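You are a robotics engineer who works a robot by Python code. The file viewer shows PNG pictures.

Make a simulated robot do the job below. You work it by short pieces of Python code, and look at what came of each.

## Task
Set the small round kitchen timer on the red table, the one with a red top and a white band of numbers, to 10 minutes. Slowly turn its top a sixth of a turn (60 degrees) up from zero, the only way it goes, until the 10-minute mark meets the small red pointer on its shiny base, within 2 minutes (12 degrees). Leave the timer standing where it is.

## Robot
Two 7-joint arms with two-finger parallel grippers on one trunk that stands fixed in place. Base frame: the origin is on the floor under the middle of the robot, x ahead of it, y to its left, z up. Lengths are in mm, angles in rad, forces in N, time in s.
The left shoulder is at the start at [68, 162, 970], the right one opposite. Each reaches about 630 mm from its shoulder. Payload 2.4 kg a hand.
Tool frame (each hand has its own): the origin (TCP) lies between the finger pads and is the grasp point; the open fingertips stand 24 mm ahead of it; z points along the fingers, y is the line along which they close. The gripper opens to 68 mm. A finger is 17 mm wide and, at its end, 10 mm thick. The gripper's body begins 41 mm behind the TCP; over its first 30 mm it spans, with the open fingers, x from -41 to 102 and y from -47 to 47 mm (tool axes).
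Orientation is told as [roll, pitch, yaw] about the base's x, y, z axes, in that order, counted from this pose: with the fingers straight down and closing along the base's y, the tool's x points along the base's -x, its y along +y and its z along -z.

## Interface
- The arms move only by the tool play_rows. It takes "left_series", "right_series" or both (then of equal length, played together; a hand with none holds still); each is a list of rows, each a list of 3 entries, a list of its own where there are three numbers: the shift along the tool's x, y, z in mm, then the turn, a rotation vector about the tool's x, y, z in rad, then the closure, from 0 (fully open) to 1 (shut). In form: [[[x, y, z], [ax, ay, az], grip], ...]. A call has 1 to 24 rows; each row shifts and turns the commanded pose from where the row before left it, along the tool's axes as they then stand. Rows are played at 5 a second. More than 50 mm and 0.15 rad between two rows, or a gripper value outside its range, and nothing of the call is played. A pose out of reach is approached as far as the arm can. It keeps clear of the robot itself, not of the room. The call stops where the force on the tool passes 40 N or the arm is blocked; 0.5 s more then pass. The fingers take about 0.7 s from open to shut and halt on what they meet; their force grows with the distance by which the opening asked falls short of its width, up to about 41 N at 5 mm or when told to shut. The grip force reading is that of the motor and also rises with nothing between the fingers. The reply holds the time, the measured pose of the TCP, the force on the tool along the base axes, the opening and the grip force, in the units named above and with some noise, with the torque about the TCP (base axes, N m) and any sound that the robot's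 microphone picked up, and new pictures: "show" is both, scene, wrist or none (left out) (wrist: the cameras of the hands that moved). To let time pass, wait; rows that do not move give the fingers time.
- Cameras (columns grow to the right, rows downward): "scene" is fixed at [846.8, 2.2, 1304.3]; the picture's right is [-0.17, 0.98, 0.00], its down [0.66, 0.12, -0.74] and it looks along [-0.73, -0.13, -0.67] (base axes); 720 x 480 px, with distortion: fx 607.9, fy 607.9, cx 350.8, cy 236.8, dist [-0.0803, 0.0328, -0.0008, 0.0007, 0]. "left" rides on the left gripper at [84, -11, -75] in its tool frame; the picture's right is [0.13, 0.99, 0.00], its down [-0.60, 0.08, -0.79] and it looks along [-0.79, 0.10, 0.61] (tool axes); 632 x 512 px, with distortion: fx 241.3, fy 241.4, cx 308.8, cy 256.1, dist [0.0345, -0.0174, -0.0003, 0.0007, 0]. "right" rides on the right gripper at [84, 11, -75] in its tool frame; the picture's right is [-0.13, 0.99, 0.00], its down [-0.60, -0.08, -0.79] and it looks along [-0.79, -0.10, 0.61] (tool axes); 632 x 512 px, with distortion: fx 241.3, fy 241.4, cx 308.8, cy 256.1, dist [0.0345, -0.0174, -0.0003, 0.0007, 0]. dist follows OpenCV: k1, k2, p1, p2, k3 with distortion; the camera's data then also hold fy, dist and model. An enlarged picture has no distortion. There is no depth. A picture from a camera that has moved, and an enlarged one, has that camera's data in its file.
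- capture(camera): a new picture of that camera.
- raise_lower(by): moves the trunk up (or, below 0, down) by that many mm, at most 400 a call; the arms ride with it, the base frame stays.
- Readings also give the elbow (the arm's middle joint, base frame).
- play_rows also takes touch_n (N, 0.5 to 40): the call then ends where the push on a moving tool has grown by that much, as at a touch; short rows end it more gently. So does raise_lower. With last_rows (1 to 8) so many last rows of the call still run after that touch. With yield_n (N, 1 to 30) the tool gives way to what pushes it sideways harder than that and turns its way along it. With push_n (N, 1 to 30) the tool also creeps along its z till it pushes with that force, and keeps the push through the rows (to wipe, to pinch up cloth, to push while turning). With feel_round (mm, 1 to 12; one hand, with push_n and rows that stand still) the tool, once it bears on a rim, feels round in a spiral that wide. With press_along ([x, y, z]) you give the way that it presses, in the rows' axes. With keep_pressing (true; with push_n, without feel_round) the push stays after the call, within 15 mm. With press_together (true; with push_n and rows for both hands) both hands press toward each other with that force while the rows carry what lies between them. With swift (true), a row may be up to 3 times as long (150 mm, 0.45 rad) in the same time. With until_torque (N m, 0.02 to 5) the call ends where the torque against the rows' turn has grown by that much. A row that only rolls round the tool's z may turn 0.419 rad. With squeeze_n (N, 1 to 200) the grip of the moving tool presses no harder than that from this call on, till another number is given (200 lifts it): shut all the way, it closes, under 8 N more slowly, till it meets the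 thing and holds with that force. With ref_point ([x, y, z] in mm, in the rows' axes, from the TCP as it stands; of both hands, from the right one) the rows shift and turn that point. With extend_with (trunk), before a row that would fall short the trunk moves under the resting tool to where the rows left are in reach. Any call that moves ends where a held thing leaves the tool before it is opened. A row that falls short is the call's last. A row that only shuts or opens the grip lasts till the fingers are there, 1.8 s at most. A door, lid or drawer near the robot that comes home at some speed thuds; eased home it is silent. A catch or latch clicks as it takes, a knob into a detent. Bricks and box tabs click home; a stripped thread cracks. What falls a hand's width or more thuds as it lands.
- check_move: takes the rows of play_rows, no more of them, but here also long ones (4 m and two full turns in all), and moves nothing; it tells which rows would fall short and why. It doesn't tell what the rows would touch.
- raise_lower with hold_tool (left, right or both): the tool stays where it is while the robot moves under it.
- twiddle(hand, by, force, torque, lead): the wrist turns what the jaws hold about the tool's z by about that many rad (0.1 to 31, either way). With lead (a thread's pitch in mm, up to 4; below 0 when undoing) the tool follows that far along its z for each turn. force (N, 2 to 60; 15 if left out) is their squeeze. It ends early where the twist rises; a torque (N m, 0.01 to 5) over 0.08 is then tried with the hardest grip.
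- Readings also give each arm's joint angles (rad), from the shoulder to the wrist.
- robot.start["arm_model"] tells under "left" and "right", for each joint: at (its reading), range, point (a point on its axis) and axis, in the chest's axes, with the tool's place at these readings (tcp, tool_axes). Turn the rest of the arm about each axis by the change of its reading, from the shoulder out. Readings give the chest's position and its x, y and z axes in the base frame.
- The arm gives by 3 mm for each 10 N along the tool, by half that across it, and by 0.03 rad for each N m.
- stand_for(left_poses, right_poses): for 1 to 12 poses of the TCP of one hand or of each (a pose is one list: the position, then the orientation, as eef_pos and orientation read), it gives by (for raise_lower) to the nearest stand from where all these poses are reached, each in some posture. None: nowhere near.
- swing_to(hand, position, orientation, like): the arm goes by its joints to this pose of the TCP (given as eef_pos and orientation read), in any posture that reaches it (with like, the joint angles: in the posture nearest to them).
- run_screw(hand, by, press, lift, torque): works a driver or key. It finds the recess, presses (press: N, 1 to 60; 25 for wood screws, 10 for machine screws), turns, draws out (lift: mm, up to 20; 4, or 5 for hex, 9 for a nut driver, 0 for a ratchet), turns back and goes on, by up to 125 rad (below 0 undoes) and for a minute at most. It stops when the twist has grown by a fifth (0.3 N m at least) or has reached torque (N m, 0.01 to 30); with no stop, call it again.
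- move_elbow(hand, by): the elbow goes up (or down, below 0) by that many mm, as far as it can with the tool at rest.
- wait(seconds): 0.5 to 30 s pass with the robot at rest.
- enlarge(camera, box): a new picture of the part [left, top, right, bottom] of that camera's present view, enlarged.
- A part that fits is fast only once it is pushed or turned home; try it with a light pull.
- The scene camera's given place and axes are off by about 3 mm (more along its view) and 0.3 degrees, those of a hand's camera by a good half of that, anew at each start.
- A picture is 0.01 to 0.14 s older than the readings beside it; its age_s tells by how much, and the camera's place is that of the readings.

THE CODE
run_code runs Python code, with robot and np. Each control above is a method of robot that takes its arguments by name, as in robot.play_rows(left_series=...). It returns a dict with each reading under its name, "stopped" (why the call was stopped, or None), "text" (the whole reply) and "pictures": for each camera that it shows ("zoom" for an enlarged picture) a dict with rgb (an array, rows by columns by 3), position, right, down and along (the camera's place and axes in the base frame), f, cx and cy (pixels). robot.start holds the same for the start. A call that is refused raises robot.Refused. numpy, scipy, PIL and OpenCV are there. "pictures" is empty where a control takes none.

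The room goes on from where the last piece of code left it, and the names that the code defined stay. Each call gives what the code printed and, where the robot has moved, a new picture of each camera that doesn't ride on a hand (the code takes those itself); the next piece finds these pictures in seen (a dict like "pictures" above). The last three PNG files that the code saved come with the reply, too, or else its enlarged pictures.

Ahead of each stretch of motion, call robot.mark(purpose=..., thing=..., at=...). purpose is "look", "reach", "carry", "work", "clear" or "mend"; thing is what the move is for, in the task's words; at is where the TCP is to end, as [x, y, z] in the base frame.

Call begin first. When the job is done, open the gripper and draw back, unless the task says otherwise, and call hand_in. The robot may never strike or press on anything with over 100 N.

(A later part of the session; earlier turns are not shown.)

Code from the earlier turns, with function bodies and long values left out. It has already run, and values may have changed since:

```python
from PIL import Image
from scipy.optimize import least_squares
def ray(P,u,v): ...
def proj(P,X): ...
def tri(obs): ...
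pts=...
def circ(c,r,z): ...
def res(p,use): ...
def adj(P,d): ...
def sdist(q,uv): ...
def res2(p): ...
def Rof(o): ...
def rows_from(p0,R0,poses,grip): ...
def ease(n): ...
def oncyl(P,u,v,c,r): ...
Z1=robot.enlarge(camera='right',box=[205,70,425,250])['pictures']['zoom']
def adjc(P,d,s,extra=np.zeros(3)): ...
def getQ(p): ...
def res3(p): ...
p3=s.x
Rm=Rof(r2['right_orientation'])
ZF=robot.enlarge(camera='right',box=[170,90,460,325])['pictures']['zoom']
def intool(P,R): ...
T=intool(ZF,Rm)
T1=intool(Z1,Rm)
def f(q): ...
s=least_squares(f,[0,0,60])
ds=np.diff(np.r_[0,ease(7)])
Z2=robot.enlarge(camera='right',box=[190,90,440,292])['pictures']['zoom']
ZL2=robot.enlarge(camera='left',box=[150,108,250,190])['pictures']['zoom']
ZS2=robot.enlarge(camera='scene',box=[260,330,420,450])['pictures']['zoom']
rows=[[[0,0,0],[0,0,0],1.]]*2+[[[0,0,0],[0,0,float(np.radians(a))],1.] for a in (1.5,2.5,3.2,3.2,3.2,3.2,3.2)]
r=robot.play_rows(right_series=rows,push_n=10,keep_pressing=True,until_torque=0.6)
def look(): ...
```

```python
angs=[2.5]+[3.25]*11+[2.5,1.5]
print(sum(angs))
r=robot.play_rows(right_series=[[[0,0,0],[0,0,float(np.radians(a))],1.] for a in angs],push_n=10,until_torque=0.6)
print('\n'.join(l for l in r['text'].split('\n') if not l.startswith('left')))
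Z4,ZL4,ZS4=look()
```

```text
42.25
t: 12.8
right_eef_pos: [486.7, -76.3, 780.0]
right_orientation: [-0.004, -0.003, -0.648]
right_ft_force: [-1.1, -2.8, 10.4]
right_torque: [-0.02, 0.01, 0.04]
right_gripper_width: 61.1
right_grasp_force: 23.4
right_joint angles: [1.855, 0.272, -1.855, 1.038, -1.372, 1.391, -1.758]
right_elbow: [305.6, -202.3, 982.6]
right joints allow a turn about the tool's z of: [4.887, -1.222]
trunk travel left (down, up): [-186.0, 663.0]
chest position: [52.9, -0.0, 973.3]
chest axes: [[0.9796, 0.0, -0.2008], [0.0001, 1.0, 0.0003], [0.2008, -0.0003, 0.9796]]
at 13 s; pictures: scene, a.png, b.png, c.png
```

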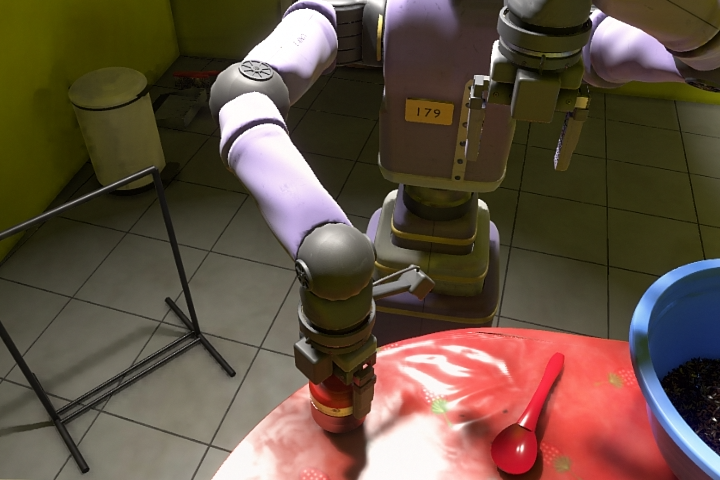

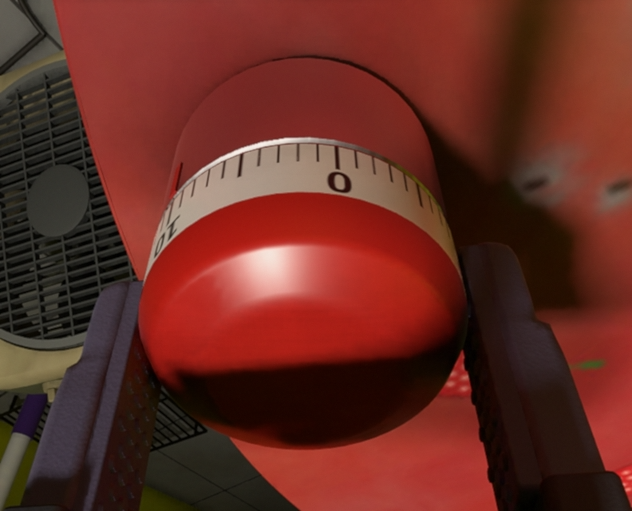

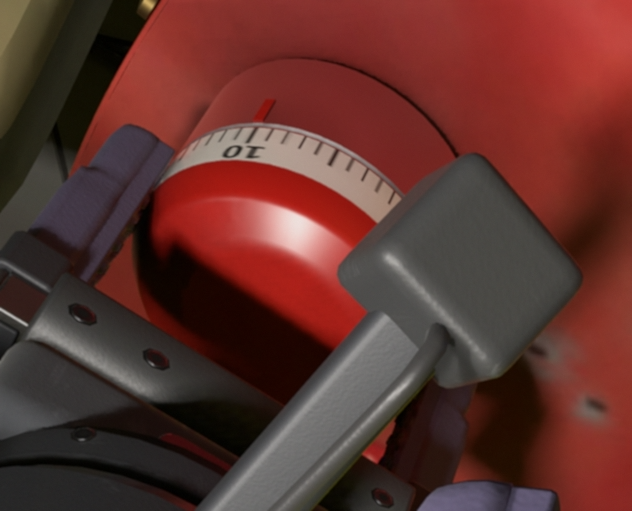

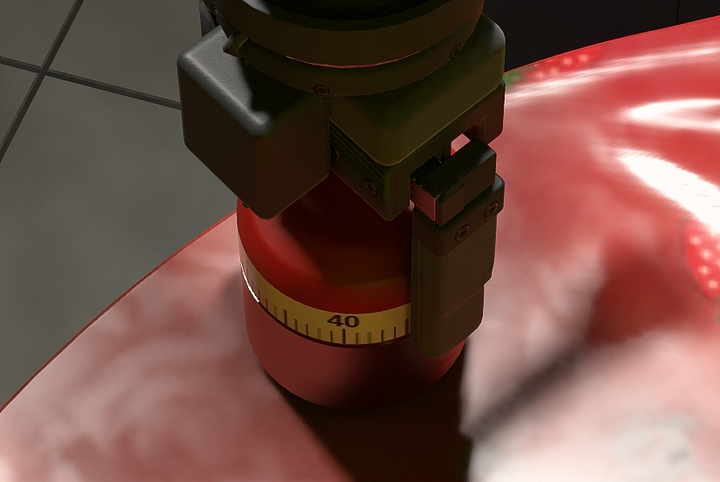

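```python
robot.mark(purpose='clear',thing='kitchen timer',at=[480.,-105.,885.])
r=robot.play_rows(right_series=[[[0,0,0],[0,0,0],0.]])
print(r['stopped'],r['right_gripper_width'],r['right_eef_pos'],r['right_ft_force'])
if r['right_gripper_width']>66:
    Rn=Rof(r['right_orientation']);a=np.zeros(3)
    b1=np.array([0,0,50.]);b2=np.array([0,0,85.]);e=np.array([-8,-30,107.])
    poses=[(3*s*(1-s)**2*b1+3*s*s*(1-s)*b2+s**3*e,Rn) for s in ease(9)]
    r=robot.play_rows(right_series=rows_from(a,Rn,poses,0.))
    print('\n'.join(l for l in r['text'].split('\n') if not l.startswith('left')))
Z5,ZL5,ZS5=look()
W=robot.capture(camera='right')['pictures']['right'];u,v=proj(W,np.array([478,-75,755.]))[0]
A=robot.enlarge(camera='right',box=[int(u-60),max(0,int(v-48)),int(u+60),int(v+48)])['pictures']['zoom'];Image.fromarray(A['rgb']).save('a.png')
```

```text
None 68.0 [488.8, -74.4, 781.5] [0.2, -0.4, 1.5]
t: 16.0
right_eef_pos: [481.4, -103.9, 884.3]
right_orientation: [-0.004, -0.001, -0.648]
right_ft_force: [0.3, 0.0, 0.3]
right_torque: [0.0, -0.02, 0.01]
right_gripper_width: 68.0
right_grasp_force: 0.1
right_joint angles: [2.07, 0.38, -1.77, 1.107, -1.29, 1.623, -1.789]
right_elbow: [290.2, -226.9, 1033.3]
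right joints allow a turn about the tool's z of: [5.061, -1.222]
trunk travel left (down, up): [-186.0, 663.0]
chest position: [54.0, 0.4, 972.8]
chest axes: [[0.9794, 0.0, -0.2022], [0.0, 1.0, 0.0001], [0.2022, -0.0001, 0.9794]]
at 16 s; pictures: scene, b.png, c.png, a.png
```

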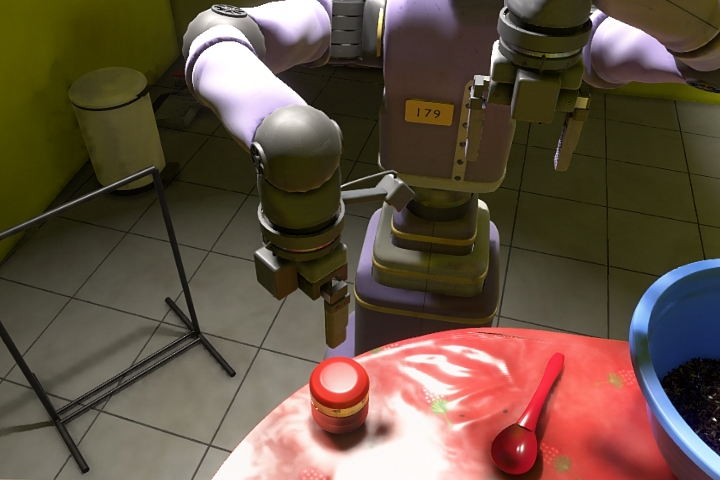

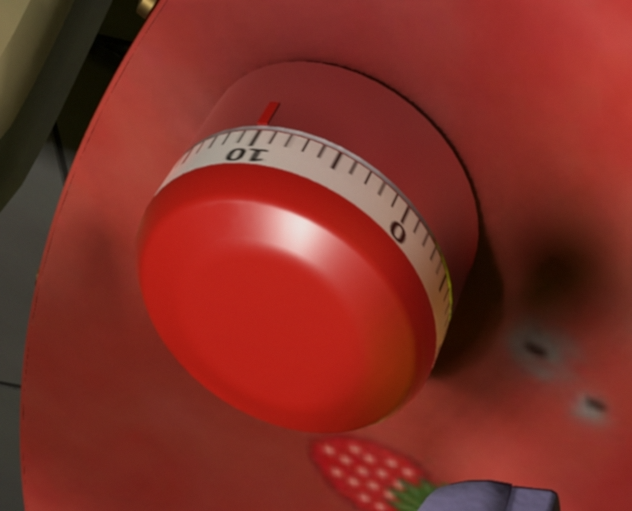

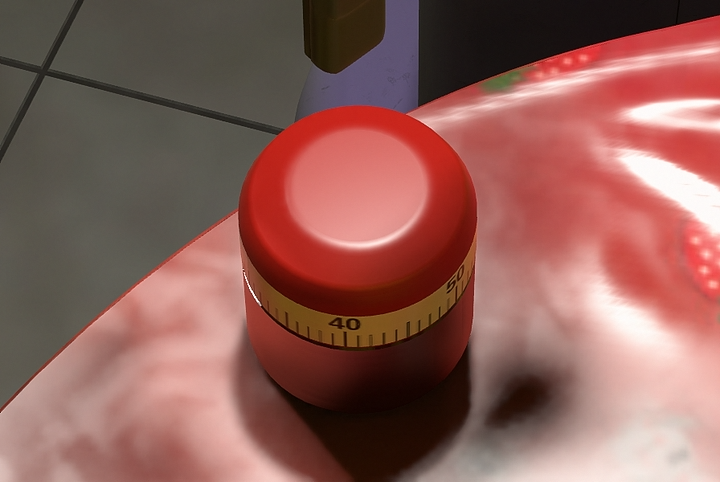

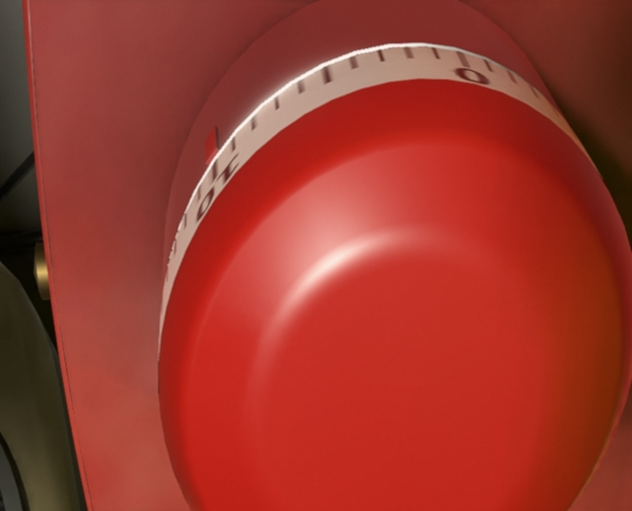

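Request:
hand_in()

```text
Handed in.
```

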